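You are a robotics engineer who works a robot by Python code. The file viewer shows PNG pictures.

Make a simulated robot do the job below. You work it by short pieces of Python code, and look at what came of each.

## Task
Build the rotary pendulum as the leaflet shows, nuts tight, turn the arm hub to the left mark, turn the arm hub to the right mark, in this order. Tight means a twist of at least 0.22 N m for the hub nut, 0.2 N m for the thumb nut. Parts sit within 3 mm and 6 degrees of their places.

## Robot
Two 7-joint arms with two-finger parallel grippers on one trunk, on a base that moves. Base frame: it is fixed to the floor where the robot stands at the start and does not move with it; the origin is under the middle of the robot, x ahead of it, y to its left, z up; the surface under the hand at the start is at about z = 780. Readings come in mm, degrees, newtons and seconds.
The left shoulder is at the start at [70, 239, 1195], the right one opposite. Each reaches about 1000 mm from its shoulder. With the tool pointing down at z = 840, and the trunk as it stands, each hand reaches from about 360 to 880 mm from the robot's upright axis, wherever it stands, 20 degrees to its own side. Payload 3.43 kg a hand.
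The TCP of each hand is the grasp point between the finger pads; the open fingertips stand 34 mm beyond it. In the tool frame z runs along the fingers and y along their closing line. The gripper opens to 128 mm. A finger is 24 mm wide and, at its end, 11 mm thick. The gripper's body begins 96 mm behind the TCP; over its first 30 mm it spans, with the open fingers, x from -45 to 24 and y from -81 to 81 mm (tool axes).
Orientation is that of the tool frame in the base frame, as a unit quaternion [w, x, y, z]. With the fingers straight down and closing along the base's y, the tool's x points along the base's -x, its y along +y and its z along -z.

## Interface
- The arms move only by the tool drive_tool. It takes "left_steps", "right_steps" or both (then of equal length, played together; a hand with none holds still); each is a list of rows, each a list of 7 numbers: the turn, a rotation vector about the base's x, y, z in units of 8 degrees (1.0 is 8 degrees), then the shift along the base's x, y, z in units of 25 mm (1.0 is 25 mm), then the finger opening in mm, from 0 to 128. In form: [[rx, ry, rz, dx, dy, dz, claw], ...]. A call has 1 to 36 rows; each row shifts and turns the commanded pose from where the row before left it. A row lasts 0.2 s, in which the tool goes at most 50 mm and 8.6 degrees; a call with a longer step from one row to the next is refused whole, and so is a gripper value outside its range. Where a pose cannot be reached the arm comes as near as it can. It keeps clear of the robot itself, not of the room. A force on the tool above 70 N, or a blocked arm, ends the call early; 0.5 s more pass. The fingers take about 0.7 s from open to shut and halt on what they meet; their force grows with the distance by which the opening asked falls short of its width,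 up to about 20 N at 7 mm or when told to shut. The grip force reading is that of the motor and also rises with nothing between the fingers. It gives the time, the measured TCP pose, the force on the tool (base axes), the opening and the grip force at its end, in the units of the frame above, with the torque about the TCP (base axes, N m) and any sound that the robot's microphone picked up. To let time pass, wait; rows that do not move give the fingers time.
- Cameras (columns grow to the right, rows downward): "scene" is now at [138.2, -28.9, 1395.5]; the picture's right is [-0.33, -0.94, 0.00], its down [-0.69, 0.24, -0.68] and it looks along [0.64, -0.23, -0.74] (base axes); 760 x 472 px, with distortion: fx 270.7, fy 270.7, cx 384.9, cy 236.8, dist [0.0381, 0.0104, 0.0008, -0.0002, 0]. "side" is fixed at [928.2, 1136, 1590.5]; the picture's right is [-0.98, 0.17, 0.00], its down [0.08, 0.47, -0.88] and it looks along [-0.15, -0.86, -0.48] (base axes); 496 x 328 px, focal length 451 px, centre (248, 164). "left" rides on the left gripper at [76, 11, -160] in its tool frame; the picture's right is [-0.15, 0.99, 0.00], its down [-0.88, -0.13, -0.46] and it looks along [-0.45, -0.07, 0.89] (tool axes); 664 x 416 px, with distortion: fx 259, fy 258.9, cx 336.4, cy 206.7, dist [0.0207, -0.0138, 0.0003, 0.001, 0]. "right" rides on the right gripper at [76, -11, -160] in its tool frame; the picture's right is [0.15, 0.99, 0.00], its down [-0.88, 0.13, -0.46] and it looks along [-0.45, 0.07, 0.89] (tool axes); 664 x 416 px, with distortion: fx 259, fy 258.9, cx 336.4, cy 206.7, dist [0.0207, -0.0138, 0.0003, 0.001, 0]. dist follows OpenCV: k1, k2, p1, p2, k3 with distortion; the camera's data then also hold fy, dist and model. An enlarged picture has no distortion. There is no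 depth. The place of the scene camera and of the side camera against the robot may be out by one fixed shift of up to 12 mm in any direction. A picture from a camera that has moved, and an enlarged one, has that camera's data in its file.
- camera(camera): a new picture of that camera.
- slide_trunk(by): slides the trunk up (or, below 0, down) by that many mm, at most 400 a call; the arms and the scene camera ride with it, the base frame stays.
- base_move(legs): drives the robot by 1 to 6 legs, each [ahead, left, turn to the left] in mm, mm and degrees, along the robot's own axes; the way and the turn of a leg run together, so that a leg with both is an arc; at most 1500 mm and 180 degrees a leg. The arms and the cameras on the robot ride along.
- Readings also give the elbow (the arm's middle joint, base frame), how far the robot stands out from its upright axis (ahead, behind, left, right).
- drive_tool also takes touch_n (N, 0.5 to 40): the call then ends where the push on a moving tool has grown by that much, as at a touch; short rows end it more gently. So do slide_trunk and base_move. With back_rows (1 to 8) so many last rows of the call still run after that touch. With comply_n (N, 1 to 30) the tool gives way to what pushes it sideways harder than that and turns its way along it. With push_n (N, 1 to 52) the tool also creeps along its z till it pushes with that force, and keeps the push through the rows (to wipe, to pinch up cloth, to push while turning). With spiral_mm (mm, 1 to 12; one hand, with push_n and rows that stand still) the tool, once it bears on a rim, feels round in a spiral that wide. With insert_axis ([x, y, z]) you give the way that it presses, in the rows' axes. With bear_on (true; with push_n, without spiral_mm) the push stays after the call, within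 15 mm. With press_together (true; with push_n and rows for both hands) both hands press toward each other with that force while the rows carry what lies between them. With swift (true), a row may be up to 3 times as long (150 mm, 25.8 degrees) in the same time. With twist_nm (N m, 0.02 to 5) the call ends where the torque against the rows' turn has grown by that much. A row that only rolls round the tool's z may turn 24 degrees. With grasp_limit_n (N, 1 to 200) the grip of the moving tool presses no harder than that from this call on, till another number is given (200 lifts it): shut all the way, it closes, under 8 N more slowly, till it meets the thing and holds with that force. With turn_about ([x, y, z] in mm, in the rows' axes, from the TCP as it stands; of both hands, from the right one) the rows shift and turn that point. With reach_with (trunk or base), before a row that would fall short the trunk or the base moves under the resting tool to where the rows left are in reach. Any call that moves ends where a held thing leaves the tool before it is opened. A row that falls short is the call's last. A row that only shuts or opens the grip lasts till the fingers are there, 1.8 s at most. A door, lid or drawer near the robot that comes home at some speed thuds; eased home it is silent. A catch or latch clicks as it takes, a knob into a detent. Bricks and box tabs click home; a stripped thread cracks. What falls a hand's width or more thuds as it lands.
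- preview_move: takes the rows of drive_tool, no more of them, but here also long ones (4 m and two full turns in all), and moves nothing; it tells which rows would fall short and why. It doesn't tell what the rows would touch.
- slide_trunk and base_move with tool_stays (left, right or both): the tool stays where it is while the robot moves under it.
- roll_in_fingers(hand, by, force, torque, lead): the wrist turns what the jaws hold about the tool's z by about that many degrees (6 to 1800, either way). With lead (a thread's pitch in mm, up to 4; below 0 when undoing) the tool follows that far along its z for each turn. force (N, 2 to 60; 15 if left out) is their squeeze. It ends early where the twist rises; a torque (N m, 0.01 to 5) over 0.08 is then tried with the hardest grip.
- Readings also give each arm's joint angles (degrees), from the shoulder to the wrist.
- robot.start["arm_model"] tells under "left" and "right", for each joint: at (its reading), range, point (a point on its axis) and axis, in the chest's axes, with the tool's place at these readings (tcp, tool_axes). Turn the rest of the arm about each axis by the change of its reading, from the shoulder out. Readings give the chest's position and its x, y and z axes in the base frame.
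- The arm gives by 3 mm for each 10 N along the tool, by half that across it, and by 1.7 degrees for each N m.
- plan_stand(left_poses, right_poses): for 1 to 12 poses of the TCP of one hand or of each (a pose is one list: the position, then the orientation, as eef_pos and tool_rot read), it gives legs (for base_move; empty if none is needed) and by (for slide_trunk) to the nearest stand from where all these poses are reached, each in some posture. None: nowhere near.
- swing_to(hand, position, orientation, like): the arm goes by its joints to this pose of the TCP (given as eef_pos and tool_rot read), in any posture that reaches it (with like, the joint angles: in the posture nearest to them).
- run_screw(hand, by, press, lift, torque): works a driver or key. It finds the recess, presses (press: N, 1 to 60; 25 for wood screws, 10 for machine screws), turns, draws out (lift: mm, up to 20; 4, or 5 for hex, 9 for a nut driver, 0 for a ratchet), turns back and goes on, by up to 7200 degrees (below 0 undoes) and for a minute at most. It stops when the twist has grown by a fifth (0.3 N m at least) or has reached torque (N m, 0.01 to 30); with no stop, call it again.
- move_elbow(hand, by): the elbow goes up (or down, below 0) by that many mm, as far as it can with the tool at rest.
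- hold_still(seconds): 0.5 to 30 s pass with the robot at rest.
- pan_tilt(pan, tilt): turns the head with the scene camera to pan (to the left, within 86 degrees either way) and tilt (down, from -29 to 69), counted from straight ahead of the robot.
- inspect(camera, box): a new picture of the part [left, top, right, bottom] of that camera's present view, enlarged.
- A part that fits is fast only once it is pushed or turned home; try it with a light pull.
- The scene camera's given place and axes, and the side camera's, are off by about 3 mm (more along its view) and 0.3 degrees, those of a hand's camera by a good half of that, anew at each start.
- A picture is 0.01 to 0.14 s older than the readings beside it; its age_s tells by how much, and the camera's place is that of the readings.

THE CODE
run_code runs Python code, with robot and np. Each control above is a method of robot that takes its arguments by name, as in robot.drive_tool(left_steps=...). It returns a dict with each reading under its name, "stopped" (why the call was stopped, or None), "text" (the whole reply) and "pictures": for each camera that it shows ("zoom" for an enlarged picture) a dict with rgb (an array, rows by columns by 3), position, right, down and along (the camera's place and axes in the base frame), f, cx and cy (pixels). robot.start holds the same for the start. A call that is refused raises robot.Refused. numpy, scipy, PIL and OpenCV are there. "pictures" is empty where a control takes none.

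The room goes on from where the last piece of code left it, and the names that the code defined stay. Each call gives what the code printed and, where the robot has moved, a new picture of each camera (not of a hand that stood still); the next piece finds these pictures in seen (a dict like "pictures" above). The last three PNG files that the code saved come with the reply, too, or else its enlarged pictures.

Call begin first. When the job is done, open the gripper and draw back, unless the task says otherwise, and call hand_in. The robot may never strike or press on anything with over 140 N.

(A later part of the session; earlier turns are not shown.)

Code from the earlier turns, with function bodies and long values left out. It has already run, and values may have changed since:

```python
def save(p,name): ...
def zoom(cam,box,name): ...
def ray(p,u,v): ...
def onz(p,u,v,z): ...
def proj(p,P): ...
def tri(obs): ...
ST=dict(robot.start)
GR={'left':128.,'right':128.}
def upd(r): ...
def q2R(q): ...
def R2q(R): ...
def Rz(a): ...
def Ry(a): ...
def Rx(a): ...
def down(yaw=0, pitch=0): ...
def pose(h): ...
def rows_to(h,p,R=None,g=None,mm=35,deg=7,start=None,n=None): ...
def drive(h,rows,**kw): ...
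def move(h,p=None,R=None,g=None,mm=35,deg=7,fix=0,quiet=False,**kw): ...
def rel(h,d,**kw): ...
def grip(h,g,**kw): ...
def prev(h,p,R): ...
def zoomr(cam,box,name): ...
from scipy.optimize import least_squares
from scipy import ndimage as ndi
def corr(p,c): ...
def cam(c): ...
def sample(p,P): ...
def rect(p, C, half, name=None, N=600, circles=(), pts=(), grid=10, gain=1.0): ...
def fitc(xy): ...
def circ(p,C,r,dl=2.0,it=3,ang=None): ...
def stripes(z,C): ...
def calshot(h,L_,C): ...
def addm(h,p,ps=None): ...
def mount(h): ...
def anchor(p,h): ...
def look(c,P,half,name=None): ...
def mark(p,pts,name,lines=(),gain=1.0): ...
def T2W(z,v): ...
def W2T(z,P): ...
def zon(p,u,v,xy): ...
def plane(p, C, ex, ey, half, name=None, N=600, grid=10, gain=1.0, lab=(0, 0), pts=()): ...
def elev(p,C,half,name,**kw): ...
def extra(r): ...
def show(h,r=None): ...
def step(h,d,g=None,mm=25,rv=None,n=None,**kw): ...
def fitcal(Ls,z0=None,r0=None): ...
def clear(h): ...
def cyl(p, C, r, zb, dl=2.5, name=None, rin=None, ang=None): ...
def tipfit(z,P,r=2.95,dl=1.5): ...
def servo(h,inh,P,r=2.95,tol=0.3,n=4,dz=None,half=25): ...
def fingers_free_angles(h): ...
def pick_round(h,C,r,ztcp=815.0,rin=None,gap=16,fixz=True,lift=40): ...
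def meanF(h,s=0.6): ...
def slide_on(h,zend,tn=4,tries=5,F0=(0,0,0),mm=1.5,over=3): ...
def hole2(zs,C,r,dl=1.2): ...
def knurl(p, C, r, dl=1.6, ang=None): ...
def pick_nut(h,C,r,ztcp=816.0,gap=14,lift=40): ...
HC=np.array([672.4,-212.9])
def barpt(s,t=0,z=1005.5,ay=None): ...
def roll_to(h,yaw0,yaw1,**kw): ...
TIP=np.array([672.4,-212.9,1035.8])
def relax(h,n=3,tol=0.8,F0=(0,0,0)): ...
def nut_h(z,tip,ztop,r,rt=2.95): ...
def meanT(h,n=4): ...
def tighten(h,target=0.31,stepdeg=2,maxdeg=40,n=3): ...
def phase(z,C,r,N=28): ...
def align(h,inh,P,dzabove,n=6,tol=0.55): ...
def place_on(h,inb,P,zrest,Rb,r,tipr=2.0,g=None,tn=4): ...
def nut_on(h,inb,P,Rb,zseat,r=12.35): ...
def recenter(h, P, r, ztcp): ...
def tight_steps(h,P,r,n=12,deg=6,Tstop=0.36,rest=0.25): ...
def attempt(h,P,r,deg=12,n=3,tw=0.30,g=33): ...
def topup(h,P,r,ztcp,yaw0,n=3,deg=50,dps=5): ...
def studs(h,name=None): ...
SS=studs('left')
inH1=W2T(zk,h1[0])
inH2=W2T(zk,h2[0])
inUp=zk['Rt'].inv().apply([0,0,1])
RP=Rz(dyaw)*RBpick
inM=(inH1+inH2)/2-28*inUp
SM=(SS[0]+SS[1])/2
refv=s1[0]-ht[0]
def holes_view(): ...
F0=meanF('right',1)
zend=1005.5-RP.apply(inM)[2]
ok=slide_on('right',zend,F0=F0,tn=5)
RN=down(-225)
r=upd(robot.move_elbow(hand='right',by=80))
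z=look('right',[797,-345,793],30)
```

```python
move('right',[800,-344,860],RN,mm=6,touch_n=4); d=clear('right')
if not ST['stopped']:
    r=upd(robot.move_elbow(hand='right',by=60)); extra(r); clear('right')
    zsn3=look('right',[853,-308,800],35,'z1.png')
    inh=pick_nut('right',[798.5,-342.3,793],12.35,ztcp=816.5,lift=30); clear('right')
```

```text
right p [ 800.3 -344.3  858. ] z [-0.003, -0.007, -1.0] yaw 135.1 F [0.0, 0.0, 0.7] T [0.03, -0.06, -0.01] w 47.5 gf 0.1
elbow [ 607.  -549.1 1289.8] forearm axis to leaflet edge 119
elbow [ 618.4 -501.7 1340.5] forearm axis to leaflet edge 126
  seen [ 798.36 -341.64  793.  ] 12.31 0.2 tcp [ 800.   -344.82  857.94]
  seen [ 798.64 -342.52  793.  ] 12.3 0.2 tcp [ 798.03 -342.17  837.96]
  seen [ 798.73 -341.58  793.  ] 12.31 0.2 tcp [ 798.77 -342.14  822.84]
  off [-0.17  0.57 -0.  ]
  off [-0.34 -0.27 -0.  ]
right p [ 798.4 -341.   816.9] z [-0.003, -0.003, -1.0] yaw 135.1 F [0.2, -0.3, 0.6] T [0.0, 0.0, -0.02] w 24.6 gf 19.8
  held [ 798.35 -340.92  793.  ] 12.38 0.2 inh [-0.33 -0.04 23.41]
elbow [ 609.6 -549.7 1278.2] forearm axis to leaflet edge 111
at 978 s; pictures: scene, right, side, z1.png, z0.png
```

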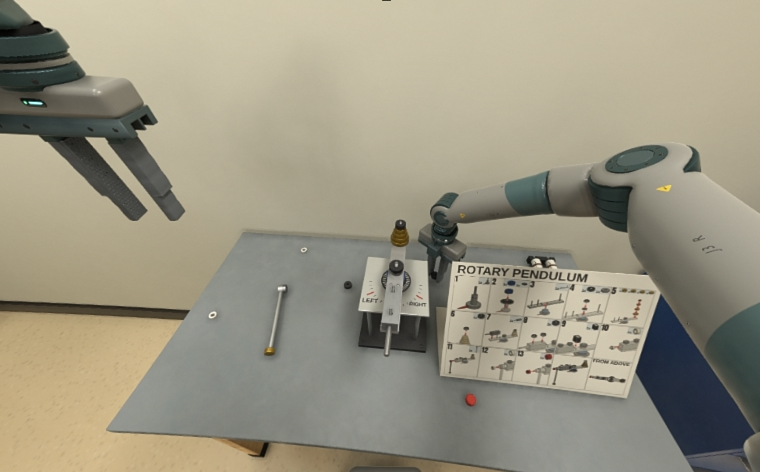

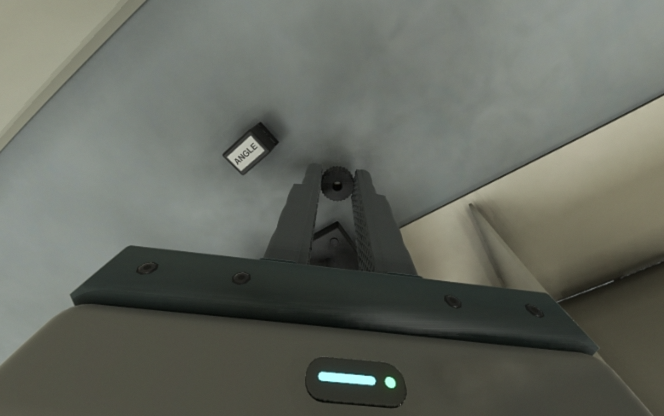

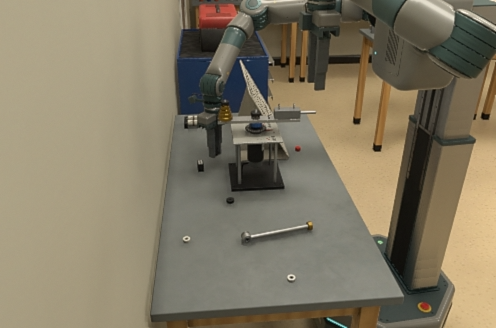

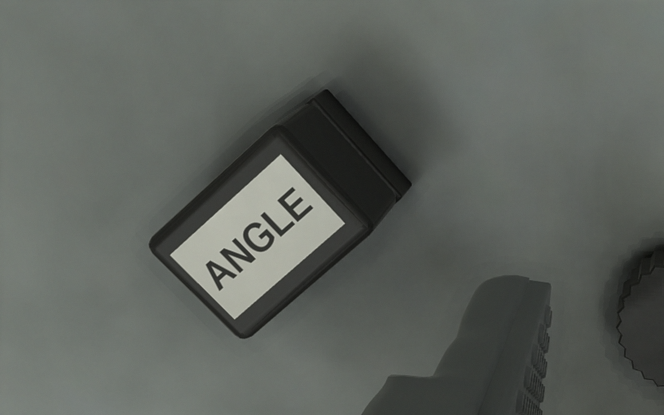

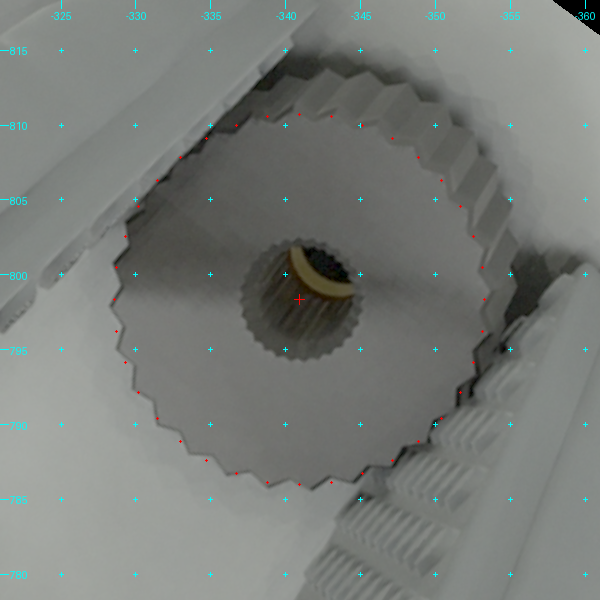

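```python
move('right',[806,-350,900],RN,mm=8,touch_n=5,quiet=True)
move('right',[806,-350,1160],RN,mm=15,quiet=True)
move('right',[700,-300,1170],RN,quiet=True)
roll_to('right',-225,0)
inb=inh+[0,0,13]
S1=np.array([598.3,-205.0,1055.5])
nut_on('right',inb,S1,down(0),1033.5)
z=look('side',S1-[0,0,15],45,'z1.png')
```

```text
tip [ 597.57 -204.39 1055.5 ] 2.2 0.094
  align d [-19.99  -2.43  -6.35]
  align d [-2.07 -0.9  -0.09]
  align d [-0.67 -0.11  0.63]
  align d [-1.42 -0.09 -0.47]
  align d [-1.28 -0.04 -0.56]
  align d [ 0.04  1.21 -0.53]
   >> stopped in row 28 (right hand): the force on the tool changed by as much as was asked; the commanded pose now lies on the row's line, as far along as the tool got
right p [ 597.3 -203.6 1076.2] z [0.004, 0.002, -1.0] yaw 0.0 F [-0.5, 0.0, -0.6] T [0.04, 0.01, -0.05] w 24.6 gf 20.2
  F [-0.55 -0.02 -0.48]
nut bottom [ 597.56 -203.77 1039.19]
at 1002 s; pictures: scene, right, side, z0.png, z1.png
```

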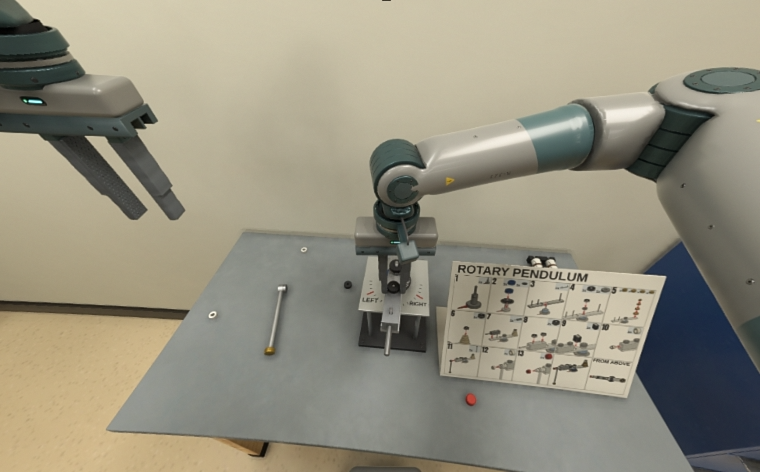

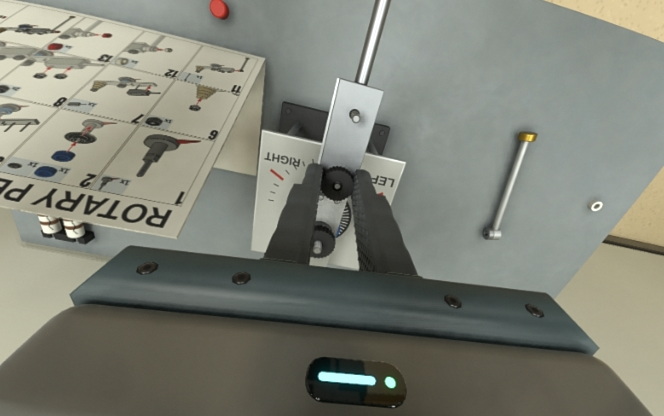

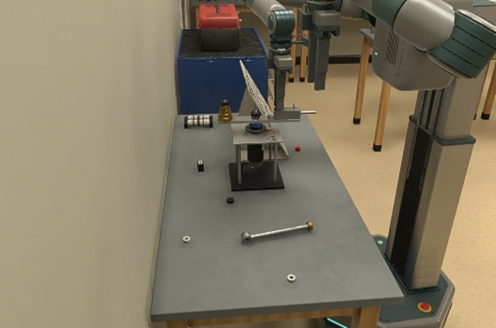

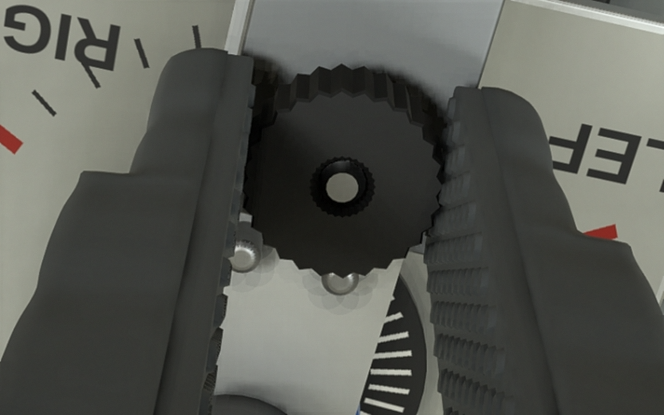

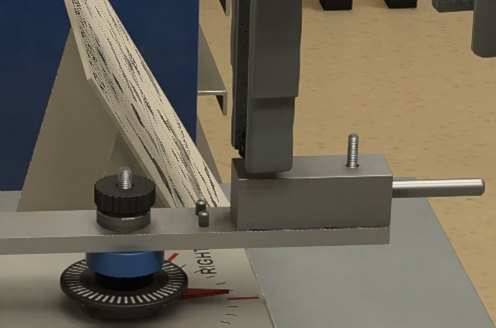

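```python
r=drive('right',[[0,0,-10/8,0,0,0,0]]*26,push_n=3); show('right')
z=look('right',S1,25); print('nut bottom',T2W(z,inb))
r=upd(robot.roll_in_fingers(hand='right',by=900,force=15,torque=0.28,lead=1.0)); extra(r); show('right'); GR['right']=ST['right_gripper_width']
z=look('right',S1,25,'z0.png'); nut_h(z,S1,1049,12.3,2.0)
z=look('side',S1-[0,0,15],45,'z1.png')
```

```text
>> right hand out of reach, approached as far as the arm can: row 26 (row 26: joint 7 at its end (1 is at the shoulder); short by 0.0 mm and 5.0 degrees)
right p [ 597.6 -205.2 1074. ] z [-0.001, 0.008, -1.0] yaw 105.3 F [-0.4, 2.8, 2.5] T [0.04, 0.01, 0.02] w 24.6 gf 19.9
nut bottom [ 597.39 -204.4  1037.28]
   >> fingers rolled: 900.0 | strokes: 7
right p [ 598.3 -204.8 1072.5] z [-0.011, 0.008, -1.0] yaw -74.5 F [-1.0, 0.2, 0.6] T [0.0, 0.0, -0.01] w 38.8 gf 0.1
  tip [ 596.89 -204.66 1055.5 ] 1.96 nut top [ 596.91 -204.65 1048.32] 13.41
at 1069 s; pictures: scene, right, side, z0.png, z1.png
```

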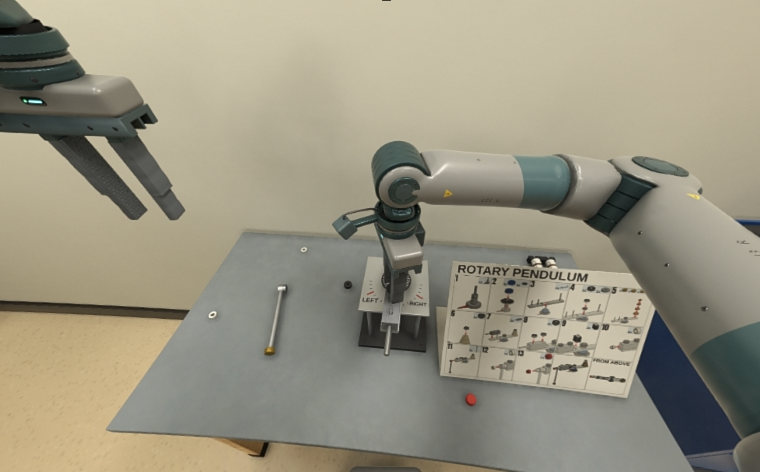

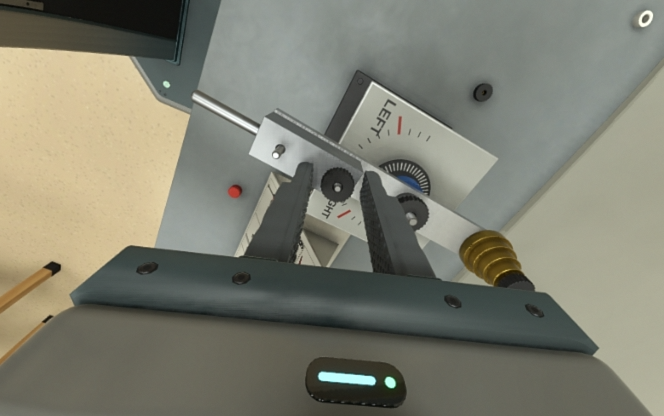

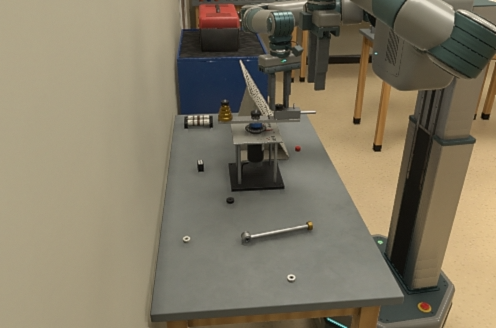

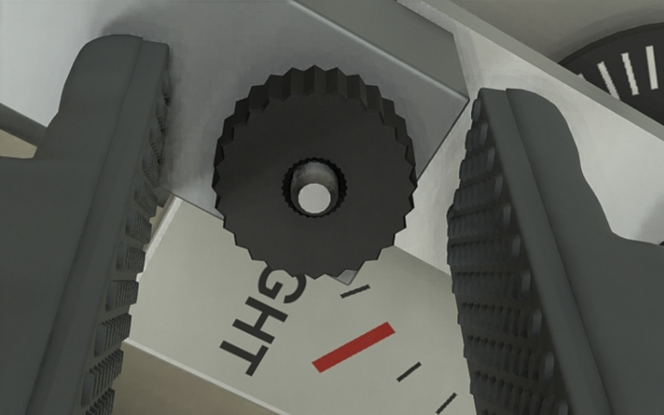

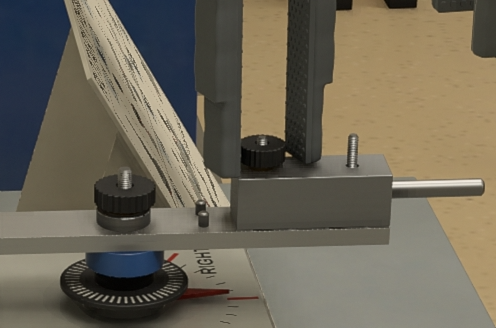

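```python
def knurl(p,C,r,dl=1.6,ang=None):
    # fixed-radius template on the far half (top against background) plus weaker near half
    C=np.array(C,float); v=C[:2]-p['position'][:2]; a0=np.degrees(np.arctan2(v[1],v[0]))
    a=np.radians(a0+np.arange(-95,95,1.5)); U=np.stack([np.cos(a),np.sin(a),0*a],1)
    for k in range(4):
        t=np.arange(-dl,dl,0.05)
        im=np.log(sample(p,C+U[:,None,:]*(r+t)[None,:,None])+8)
        g=np.linalg.norm(ndi.gaussian_filter1d(im,2,axis=1,order=1),axis=2)
        xy=C[:2]+U[:,:2]*(r+t[g.argmax(1)])[:,None]
        s=least_squares(lambda x:np.linalg.norm(xy-x[:2],axis=1)-r,C[:2],loss='soft_l1',f_scale=0.3)
        C[:2]=s.x; dl=max(dl*0.7,0.9)
    return C,round(float(r+np.median(s.fun)),2),round(float(np.median(abs(s.fun))),2)
move('right',None,down(-60),quiet=True)
P=np.array([597.0,-204.6,1049.])
z=recenter('right',P,12.3,1072); P=knurl(z,P,12.3)[0]; _=rect(z,P,18,'z1.png',N=400,grid=5,circles=[(P[0],P[1],12.3)],gain=2)
r=upd(robot.roll_in_fingers(hand='right',by=1080,force=15,torque=0.28,lead=1.0)); extra(r); show('right'); GR['right']=ST['right_gripper_width']
z=look('right',S1,25,'z0.png'); nut_h(z,[P[0],P[1],1055.5],1047,12.3,2.0)
```

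```text
centre off [ 0.25 -0.92 -0.4 ] 12.4 0.2
  centre off [ 0.22 -0.92 -0.44] 12.4 0.21
  centre off [-0.07  0.13  0.78] 12.35 0.2
   >> fingers rolled: 274.0 | strokes: 4 | stopped: it turns too hard, or the strokes slip, at about 0.23 N m
right p [ 599.8 -204.4 1071.2] z [0.002, -0.002, -1.0] yaw -166.1 F [0.5, 0.4, -0.5] T [0.01, 0.01, 0.04] w 38.8 gf 0.0
  tip [ 597.48 -203.76 1055.5 ] 1.89 nut top [ 597.89 -204.73 1046.72] 12.35
at 1095 s; pictures: scene, right, side, z1.png, z0.png
```

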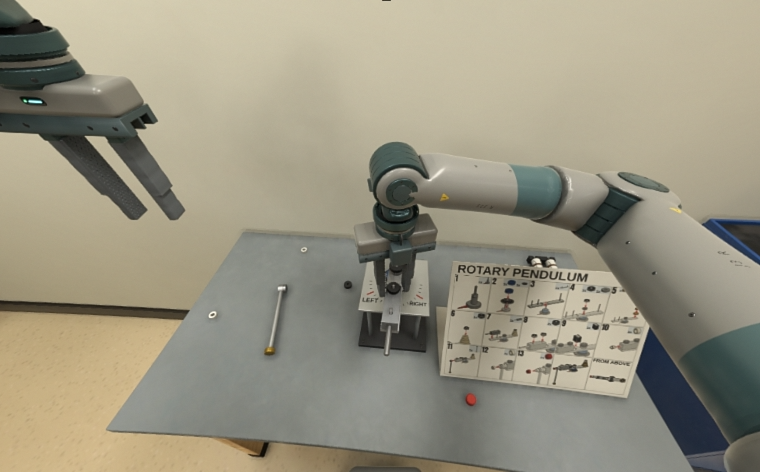

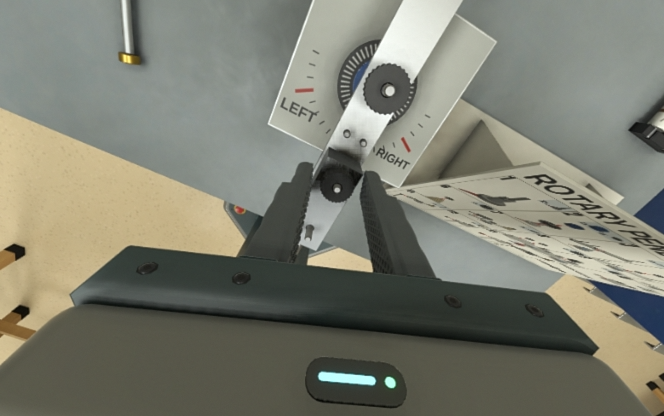

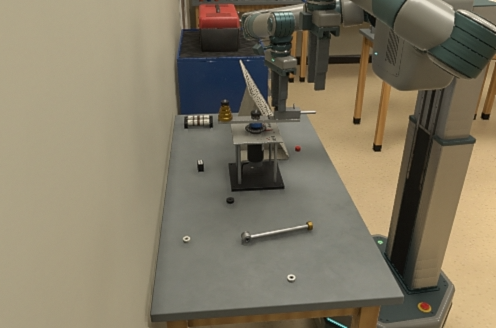

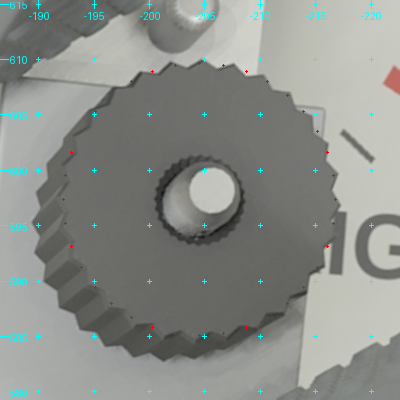

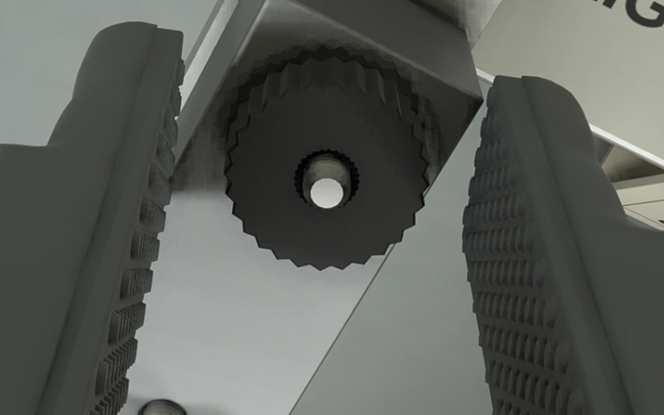

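```python
def tight_steps(h,P,r,n=16,deg=6):
    z=look(h,P,25); ph=phase(z,P,r); last=ph; slip=0; log=[]
    for i in range(n):
        drive(h,[[0,0,-deg/3/8,0,0,0,0]]*3); T0=ST[h+'_torque'][2]
        z=look(h,P,25); P,_,_=knurl(z,P,r); ph=phase(z,P,r)
        dn=-((ph[0]-last[0]+10)%12.857-10); last=ph; log.append('%.1f/%.2f'%(dn,T0))
        slip=slip+1 if dn<2 else 0
        if slip>=4: break
    print('nut turn/torque:',' '.join(log),'| end yaw',ph[2],P[:2])
    return z,P,slip>=4,ph[2]
P=np.array([597.9,-204.7,1046.7]); yaw=-166
for k in range(3):
    grip('right',36); roll_to('right',yaw,-20); move('right',None,down(-20),quiet=True)
    z=recenter('right',P,12.3,1070); grip('right',0)
    z,P,done,yaw=tight_steps('right',P,12.3,n=20); 
    if done: break
save(z,'z0.png'); grip('right',36)
```

```text
right p [ 597.6 -204.2 1070.8] z [0.002, -0.002, -1.0] yaw -166.1 F [0.2, -0.3, -0.3] T [0.02, 0.0, 0.01] w 36.2 gf 0.1
  centre off [ 0.36  0.1  -1.18] 12.35 0.25
  centre off [ 1.34 -0.18 -0.58] 12.35 0.22
  centre off [ 0.58 -0.3  -0.65] 12.39 0.2
  centre off [ 0.25 -0.27  0.37] 12.35 0.25
right p [ 599.5 -205.2 1070.1] z [-0.0, -0.002, -1.0] yaw -19.9 F [-0.3, -1.5, 1.9] T [-0.07, 0.04, 0.0] w 24.4 gf 20.2
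nut turn/torque: 1.6/0.17 3.0/0.22 4.1/0.19 5.6/0.19 4.1/0.25 4.9/0.26 3.1/0.22 0.9/0.20 1.1/0.20 1.2/0.11 0.7/0.29 | end yaw -85.5 [ 598.44 -202.42]
right p [ 599.5 -204.  1070. ] z [-0.003, -0.006, -1.0] yaw -85.5 F [-0.2, 0.3, -0.5] T [0.02, -0.02, -0.04] w 35.7 gf 0.0
at 1114 s; pictures: scene, right, side, z0.png
```

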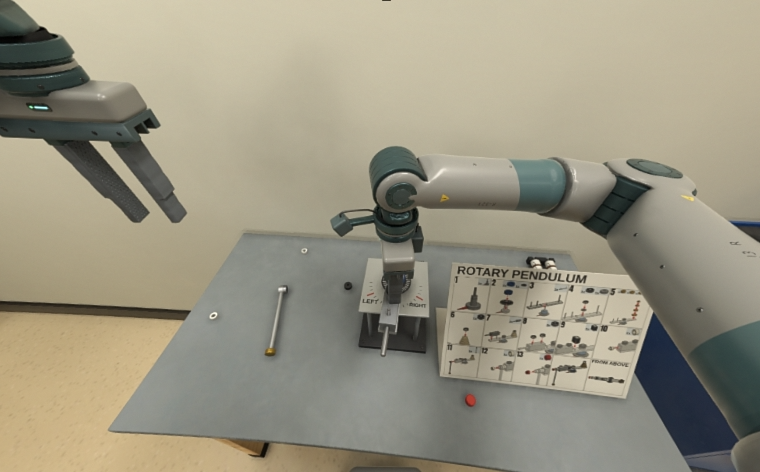

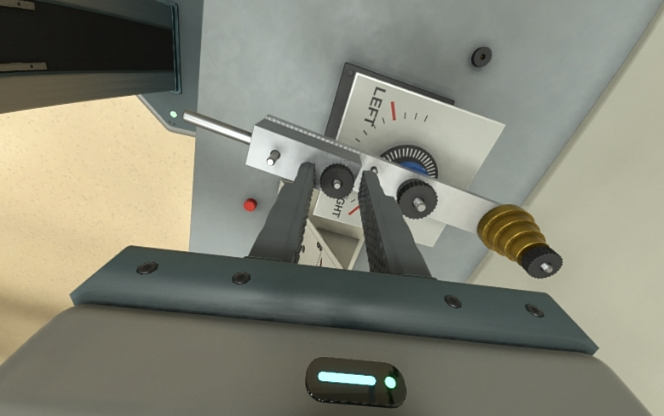

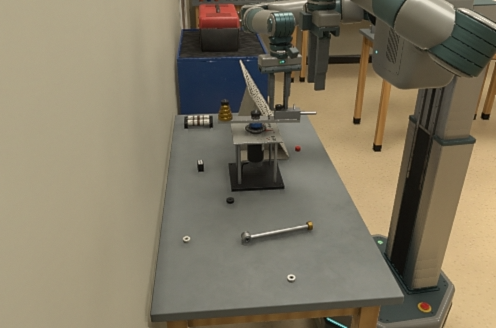

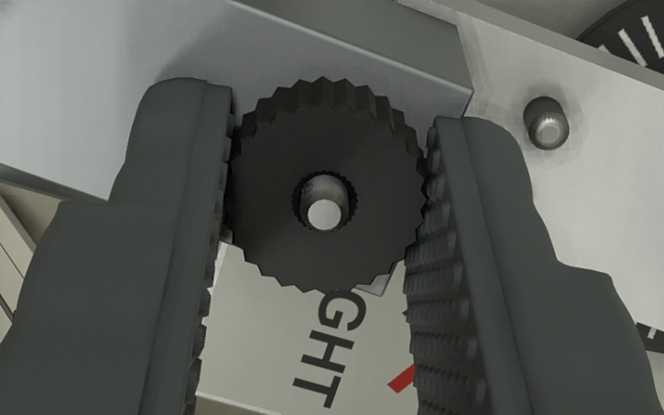

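```python
yaw=-85.5
for k in range(3):
    roll_to('right',yaw,-10); move('right',None,down(-10),quiet=True)
    P=topup('right',P,12.3,1070,-10,n=5,deg=40,dps=2); yaw=-210
    grip('right',36)
grip('right',44); step('right',[0,0,70],mm=15)
roll_to('right',-210,-180)
z=look('right',[590,-203,1040],90,'z0.png')
```

```text
centre off [0.09 1.23 0.2 ] 12.36 0.25
  centre off [-0.34  0.29  0.04] 12.35 0.25
yaw -10.3->-50.2 nut (mod 12.9) 4.2 T [-0.03, 0.0, 0.22] F [-0.1, 0.5, 0.0] [ 598.92 -203.08]
yaw -50.2->-90.0 nut (mod 12.9) 6.1 T [-0.03, 0.07, 0.21] F [-5.1, -2.0, 1.0] [ 597.33 -202.56]
yaw -90.0->-129.7 nut (mod 12.9) 6.5 T [0.06, 0.2, 0.23] F [-7.7, 1.8, 0.1] [ 597.63 -200.45]
yaw -129.7->-169.7 nut (mod 12.9) 2.4 T [0.13, 0.14, 0.25] F [-4.5, 3.9, 0.1] [ 596.99 -202.1 ]
yaw -169.7->149.7 nut (mod 12.9) 2.2 T [0.03, -0.01, 0.16] F [-1.0, 2.7, 0.0] [ 596.6  -200.93]
right p [ 599.9 -204.4 1070.1] z [-0.004, -0.001, -1.0] yaw 149.6 F [0.5, 0.0, -0.5] T [-0.04, 0.02, 0.01] w 35.8 gf 0.1
  centre off [-2.68  3.08  0.6 ] 12.26 0.32
DOUBT
yaw -10.3->-49.9 nut (mod 12.9) 5.0 T [0.0, 0.07, 0.15] F [-0.1, -0.1, -0.3] [ 598.83 -201.87]
yaw -49.9->-90.2 nut (mod 12.9) 3.8 T [-0.07, 0.09, 0.31] F [-3.2, -0.9, 0.6] [ 598.93 -200.78]
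yaw -90.2->-129.4 nut (mod 12.9) 6.9 T [0.09, 0.22, 0.2] F [-6.8, 1.6, 0.8] [ 597.74 -201.12]
yaw -129.4->-169.6 nut (mod 12.9) 1.6 T [0.21, 0.14, 0.28] F [-6.4, 5.0, 1.0] [ 597.05 -201.81]
yaw -169.6->149.5 nut (mod 12.9) 2.4 T [0.14, -0.02, 0.17] F [0.0, 2.5, 1.0] [ 597.65 -201.13]
right p [ 599.7 -203.2 1069.5] z [-0.008, -0.008, -1.0] yaw 149.7 F [-0.2, -0.1, 2.4] T [0.03, -0.05, 0.0] w 36.2 gf 0.0
  centre off [-1.23  2.6   1.1 ] 12.34 0.43
  centre off [-0.22  0.39  0.14] 12.32 0.27
yaw -10.1->-50.1 nut (mod 12.9) 4.2 T [0.02, -0.03, 0.13] F [-0.9, 0.3, 0.6] [ 599.46 -201.54]
yaw -50.1->-90.1 nut (mod 12.9) 3.1 T [-0.03, -0.01, 0.19] F [-2.1, 0.0, -0.3] [ 598.69 -200.6 ]
yaw -90.1->-129.5 nut (mod 12.9) 2.0 T [0.05, 0.15, 0.21] F [-5.1, 2.2, -0.7] [ 597.08 -200.99]
yaw -129.5->-169.6 nut (mod 12.9) 2.4 T [0.08, 0.09, 0.16] F [-3.1, 3.5, -0.8] [ 598.37 -200.49]
yaw -169.6->149.9 nut (mod 12.9) 1.7 T [0.11, -0.03, 0.2] F [1.0, 2.6, 1.1] [ 597.41 -200.17]
right p [ 598.5 -201.9 1069.7] z [-0.004, 0.001, -1.0] yaw 150.0 F [0.1, -0.6, -0.1] T [0.0, -0.02, 0.02] w 36.1 gf 0.1
right p [ 598.7 -201.9 1069.9] z [-0.008, 0.002, -1.0] yaw 149.9 F [-1.1, 0.1, -0.3] T [-0.01, 0.01, 0.0] w 44.2 gf 0.0
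at 1218 s; pictures: scene, right, side, z0.png
```

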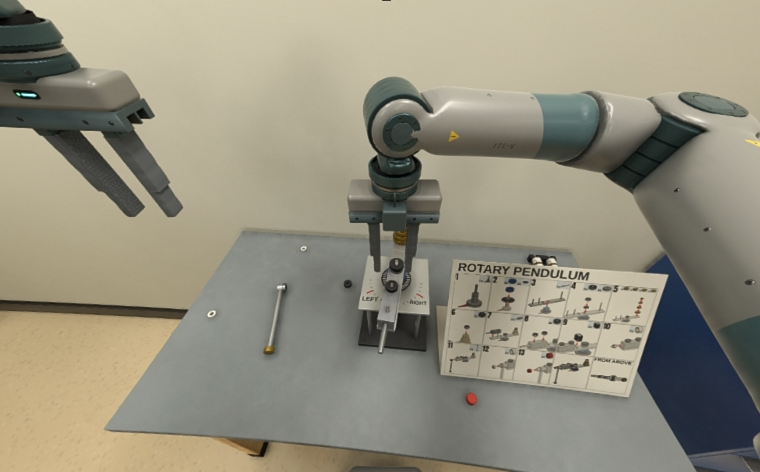

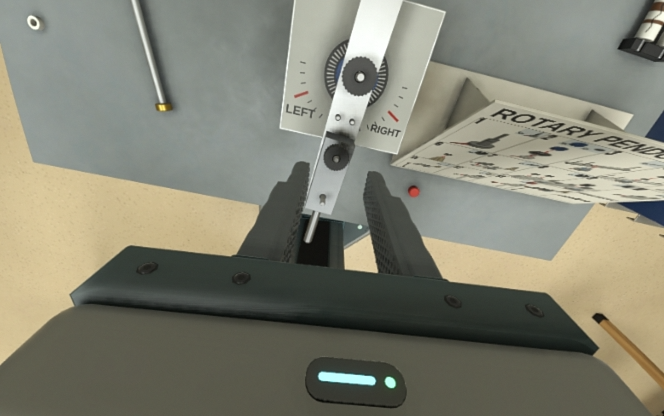

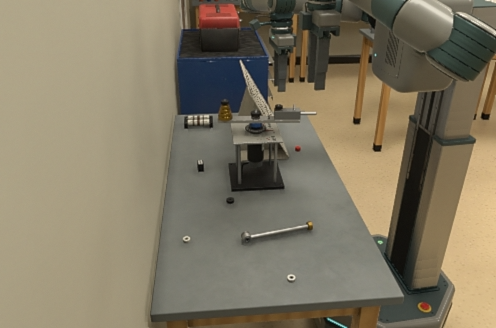

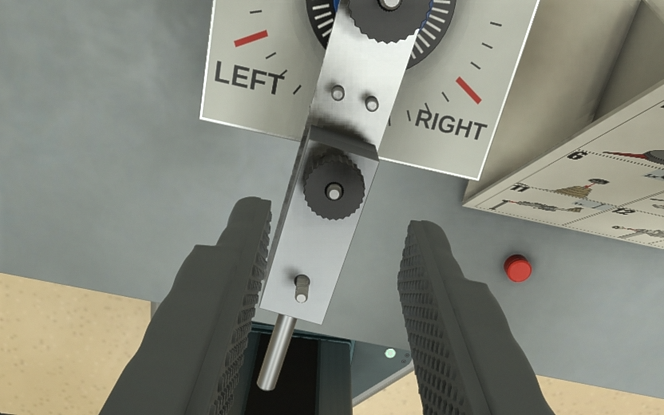

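```python
S0=onz(z,301,298,1055.5); print(S0); S0=circ(look('right',S0,25),S0,2.0,1.2)[0]; print(S0)
AY=np.degrees(np.arctan2(*(HC-S0[:2])[::-1])); print(AY)
move('right',[560,-470,1230],down(-180),quiet=True)
move('left',[720,20,1150],down(0),g=50,quiet=True)
roll_to('left',0,270)
move('left',[780,-50,1000],down(270),quiet=True)
move('left',[780,-60,865],down(270),mm=15)
z=look('left',[780,-68,793],25); _=rect(z,[780,-68,793],22,'z1.png',grid=5,gain=1.6)
```

```text
[ 551.95 -193.71 1055.5 ]
[ 551.88 -193.69 1055.5 ]
-9.057512980511389
left p [780.  -60.7 866.4] z [0.004, 0.001, -1.0] yaw -89.8 F [0.5, 0.0, 0.3] T [-0.01, 0.0, -0.01] w 49.6 gf 0.0
at 1230 s; pictures: scene, right, left, side, z1.png
```

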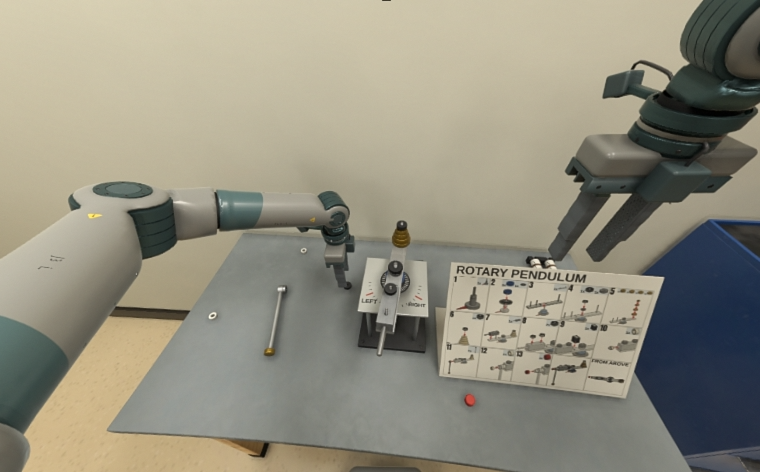

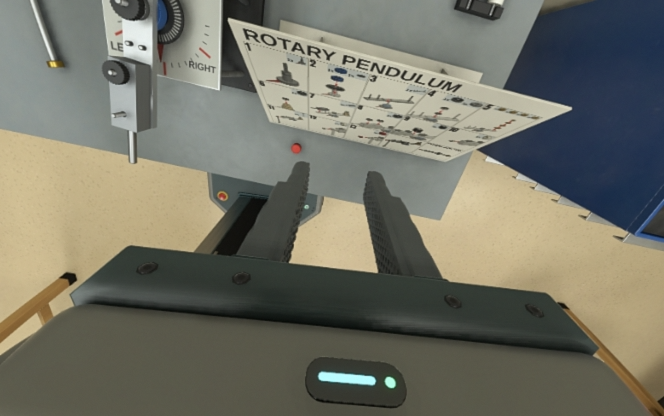

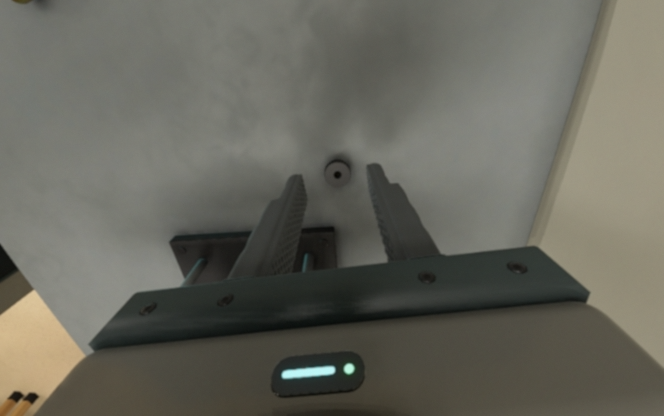

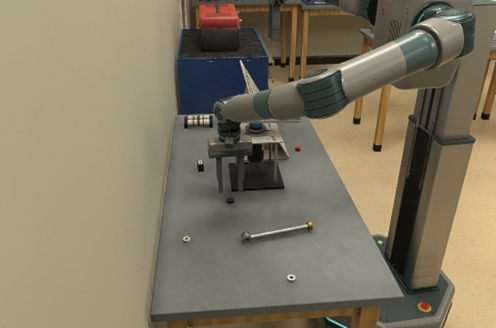

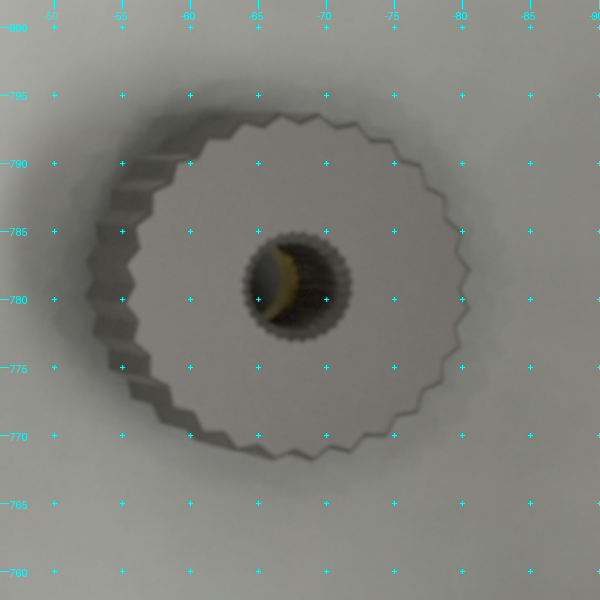

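```python
inh=pick_nut('left',[780.9,-68,793],12.35,ztcp=816.5)
inb=inh+[0,0,13]
move('left',[770,-30,900],down(270),quiet=True)
move('left',[720,0,1160],down(270),quiet=True)
S0=barpt(124.3,0,1053); print(S0)
move('left',[560,-120,1160],down(270),quiet=True)
nut_on('left',inb,S0,down(270),1033.5)
z=look('side',S0-[0,0,15],45,'z1.png')
```

```text
seen [780.86 -67.92 793.  ] 12.35 0.2 tcp [780.44 -60.69 865.9 ]
  seen [779.96 -68.41 793.  ] 12.4 0.2 tcp [780.7  -68.02 837.62]
  seen [781.54 -67.38 793.  ] 12.35 0.22 tcp [781.28 -67.18 822.79]
  off [ 0.12  0.47 -0.  ]
  off [ 0.09  0.47 -0.  ]
  off [ 0.16  0.5  -0.  ]
left p [780.8 -65.8 814.8] z [0.004, 0.007, -1.0] yaw -89.7 F [0.4, 0.9, -0.7] T [0.01, 0.02, 0.01] w 24.9 gf 20.1
  held [780.95 -67.05 793.  ] 12.34 0.24 inh [-0.89  0.02 21.72]
[ 549.65 -193.33 1053.  ]
  tip [ 549.13 -193.78 1053.  ] 2.21 0.075
  align d [-0.84 20.81 -8.62]
  align d [-0.41  0.84 -0.95]
  align d [-0.57 -0.34 -0.26]
  align d [-0.47 -0.51 -0.29]
  align d [-0.73 -0.32 -0.49]
  align d [-0.74 -0.3  -0.49]
   >> stopped in row 8 (left hand): the force on the tool changed by as much as was asked; the commanded pose now lies on the row's line, as far along as the tool got
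left p [ 550.7 -194.3 1088. ] z [-0.001, 0.001, -1.0] yaw -89.8 F [-0.4, 0.4, 0.2] T [0.02, -0.02, 0.01] w 24.9 gf 20.0
  F [-0.33  0.09 -0.13]
nut bottom [ 549.72 -194.96 1053.78]
at 1251 s; pictures: scene, left, side, z0.png, z1.png
```

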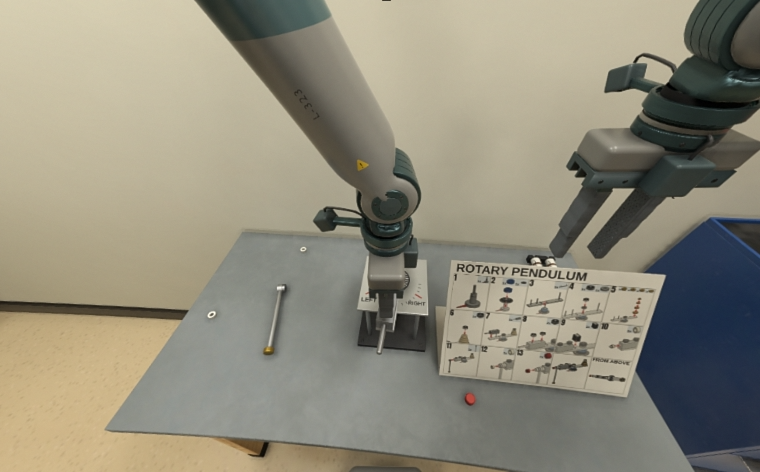

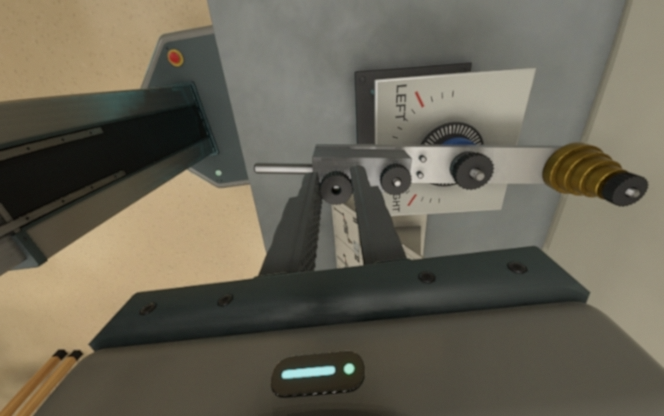

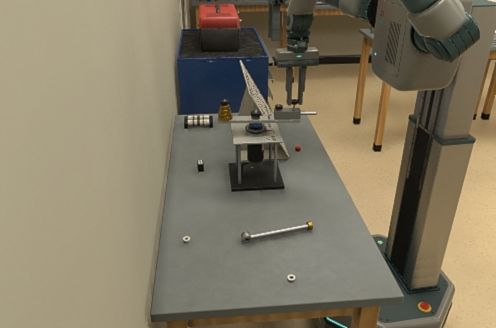

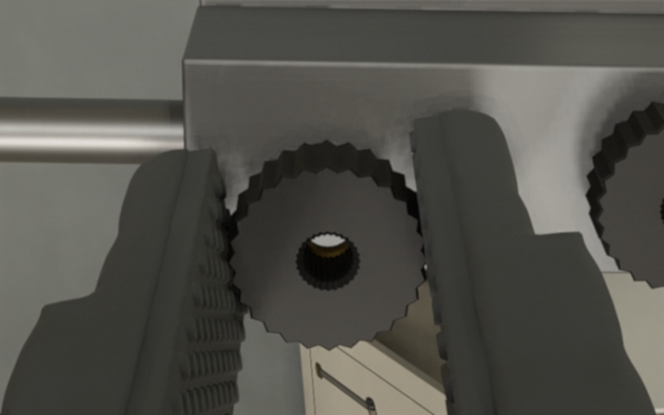

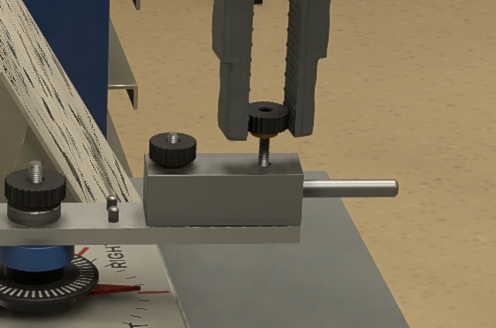

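```python
step('left',[-0.2,1.5,2.0]); z=look('left',S0,25); print(T2W(z,inb))
step('left',[0,0,-22],mm=0.8,touch_n=3); show('left'); relax('left')
z=look('left',S0,25,'z0.png'); print('nut bottom',T2W(z,inb))
```

```text
[ 550.39 -193.5  1054.15]
   >> stopped in row 20 (left hand): the force on the tool changed by as much as was asked; the commanded pose now lies on the row's line, as far along as the tool got
left p [ 548.3 -193.1 1073.6] z [0.003, 0.003, -1.0] yaw -89.8 F [0.2, 0.2, 0.2] T [0.03, -0.03, 0.03] w 24.9 gf 20.0
  F [-0.21  0.68  0.27]
nut bottom [ 548.94 -194.14 1039.18]
at 1257 s; pictures: scene, left, side, z0.png
```

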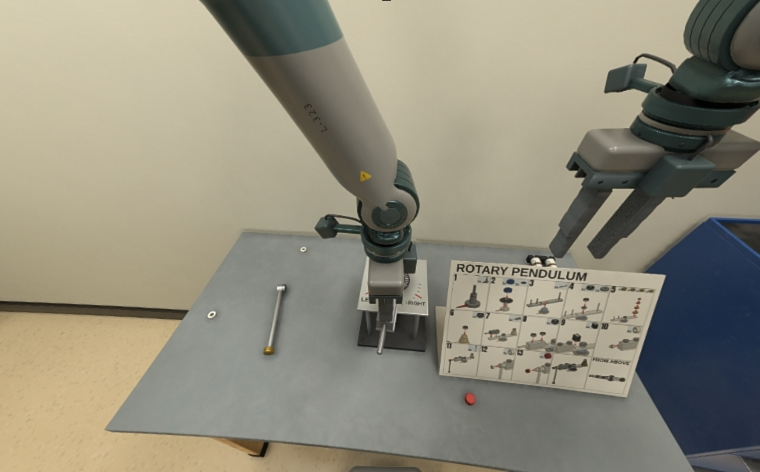

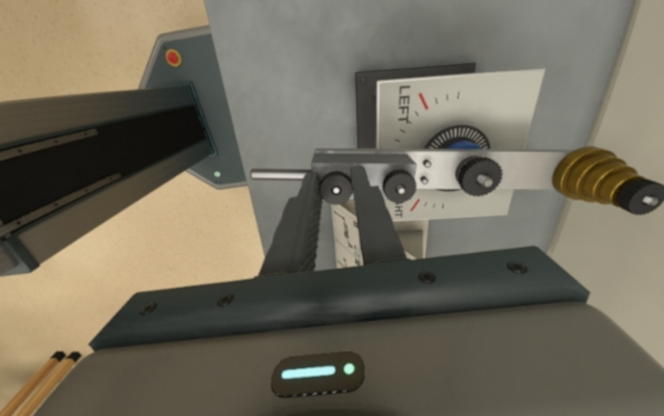

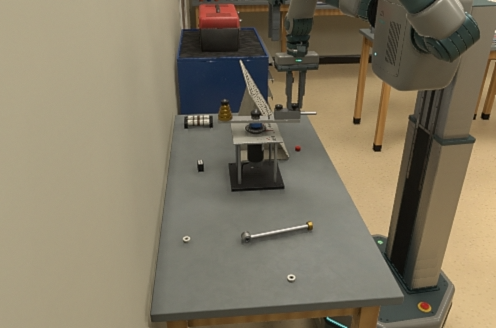

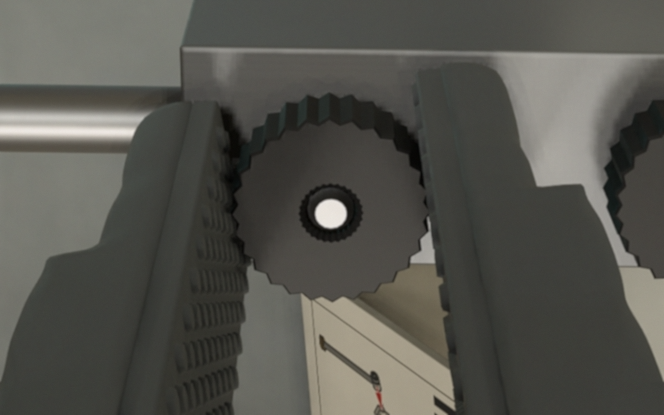

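```python
ta=[float(v) for v in pose('left')[1].apply([-0.9,0,0])]
r=drive('left',[[0,0,-10/8,0,0,0,0]]*24,push_n=3,turn_about=ta); show('left')
z=look('left',S0,25); P=T2W(z,inh); print('nut top',P)
grip('left',36); move('left',None,down(60),quiet=True)
z=recenter('left',P,12.3,P[2]+23.8)
r=upd(robot.roll_in_fingers(hand='left',by=900,force=15,torque=0.28,lead=1.0)); extra(r); show('left'); GR['left']=ST['left_gripper_width']
z=look('left',S0,25,'z0.png'); zt=nut_h(z,[P[0],P[1],1054.5],1049,12.3,2.0)
```

```text
left p [ 546.9 -193.6 1075.2] z [-0.001, 0.002, -1.0] yaw 29.8 F [-0.7, 1.2, 2.1] T [-0.05, -0.01, 0.02] w 24.9 gf 19.6
nut top [ 548.59 -192.9  1052.37]
left p [ 548.7 -194.4 1073.7] z [-0.001, 0.002, -1.0] yaw 29.8 F [-0.2, 0.7, 0.5] T [-0.03, 0.0, -0.01] w 35.6 gf 0.1
  centre off [0.52 0.23 2.8 ] 12.35 0.2
  centre off [0.31 0.01 1.86] 12.35 0.2
  centre off [0.22 0.13 0.39] 12.35 0.2
   >> fingers rolled: 900.0 | strokes: 7
left p [ 548.8 -193.9 1074.5] z [0.006, -0.01, -1.0] yaw 59.8 F [1.0, -0.2, 0.0] T [0.01, 0.01, -0.01] w 38.9 gf 0.0
  tip [ 549.22 -193.79 1054.5 ] 1.99 nut top [ 549.21 -193.79 1051.37] 12.35
at 1320 s; pictures: scene, left, side, z0.png
```

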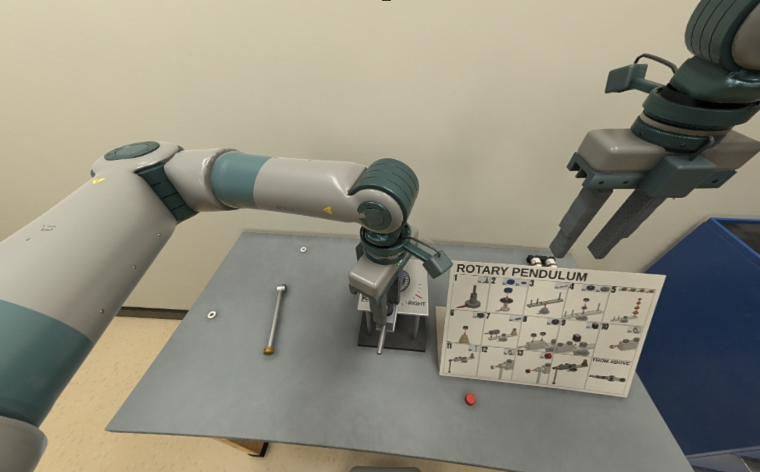

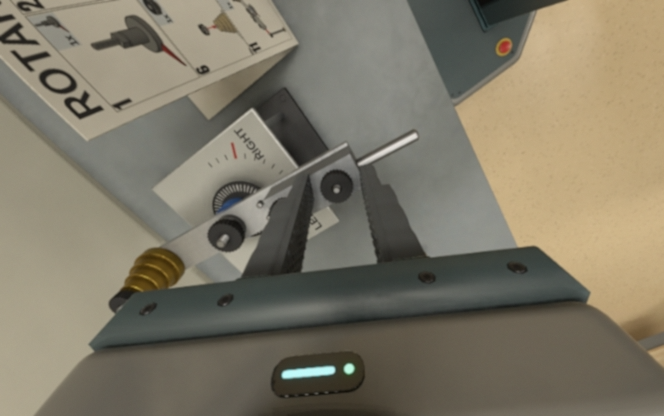

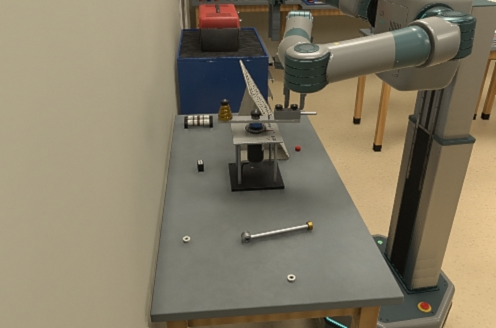

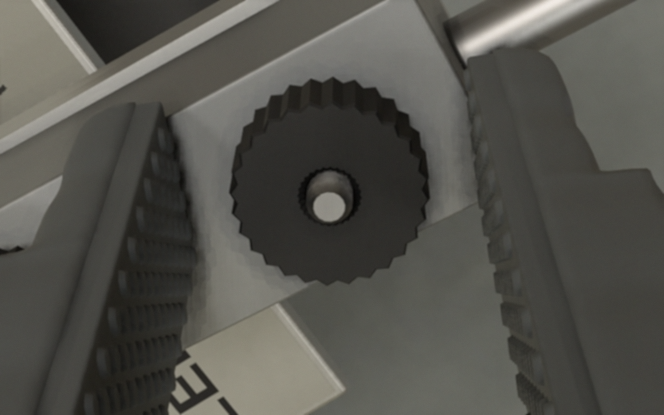

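```python
move('left',None,down(60),quiet=True)
P=np.array([549.2,-193.8,1049.5]); z=recenter('left',P,12.3,1073)
r=upd(robot.roll_in_fingers(hand='left',by=1080,force=15,torque=0.28,lead=1.0)); extra(r); show('left'); GR['left']=ST['left_gripper_width']
z=look('left',S0,25,'z0.png'); zt=nut_h(z,[P[0],P[1],1054.5],1048,12.3,2.0)
z=look('side',S0+[25,0,-15],45,'z1.png')
```

```text
centre off [-0.1  -0.05  0.09] 12.35 0.2
   >> fingers rolled: 280.0 | strokes: 4 | stopped: it turns too hard, or the strokes slip, at about 0.19 N m
left p [ 549.4 -192.7 1072.9] z [-0.009, 0.004, -1.0] yaw -50.3 F [-0.3, 0.4, 0.1] T [0.0, 0.01, -0.02] w 38.9 gf 0.0
  tip [ 549.01 -194.14 1054.5 ] 1.76 nut top [ 549.89 -193.63 1044.78] 12.35
at 1344 s; pictures: scene, left, side, z0.png, z1.png
```

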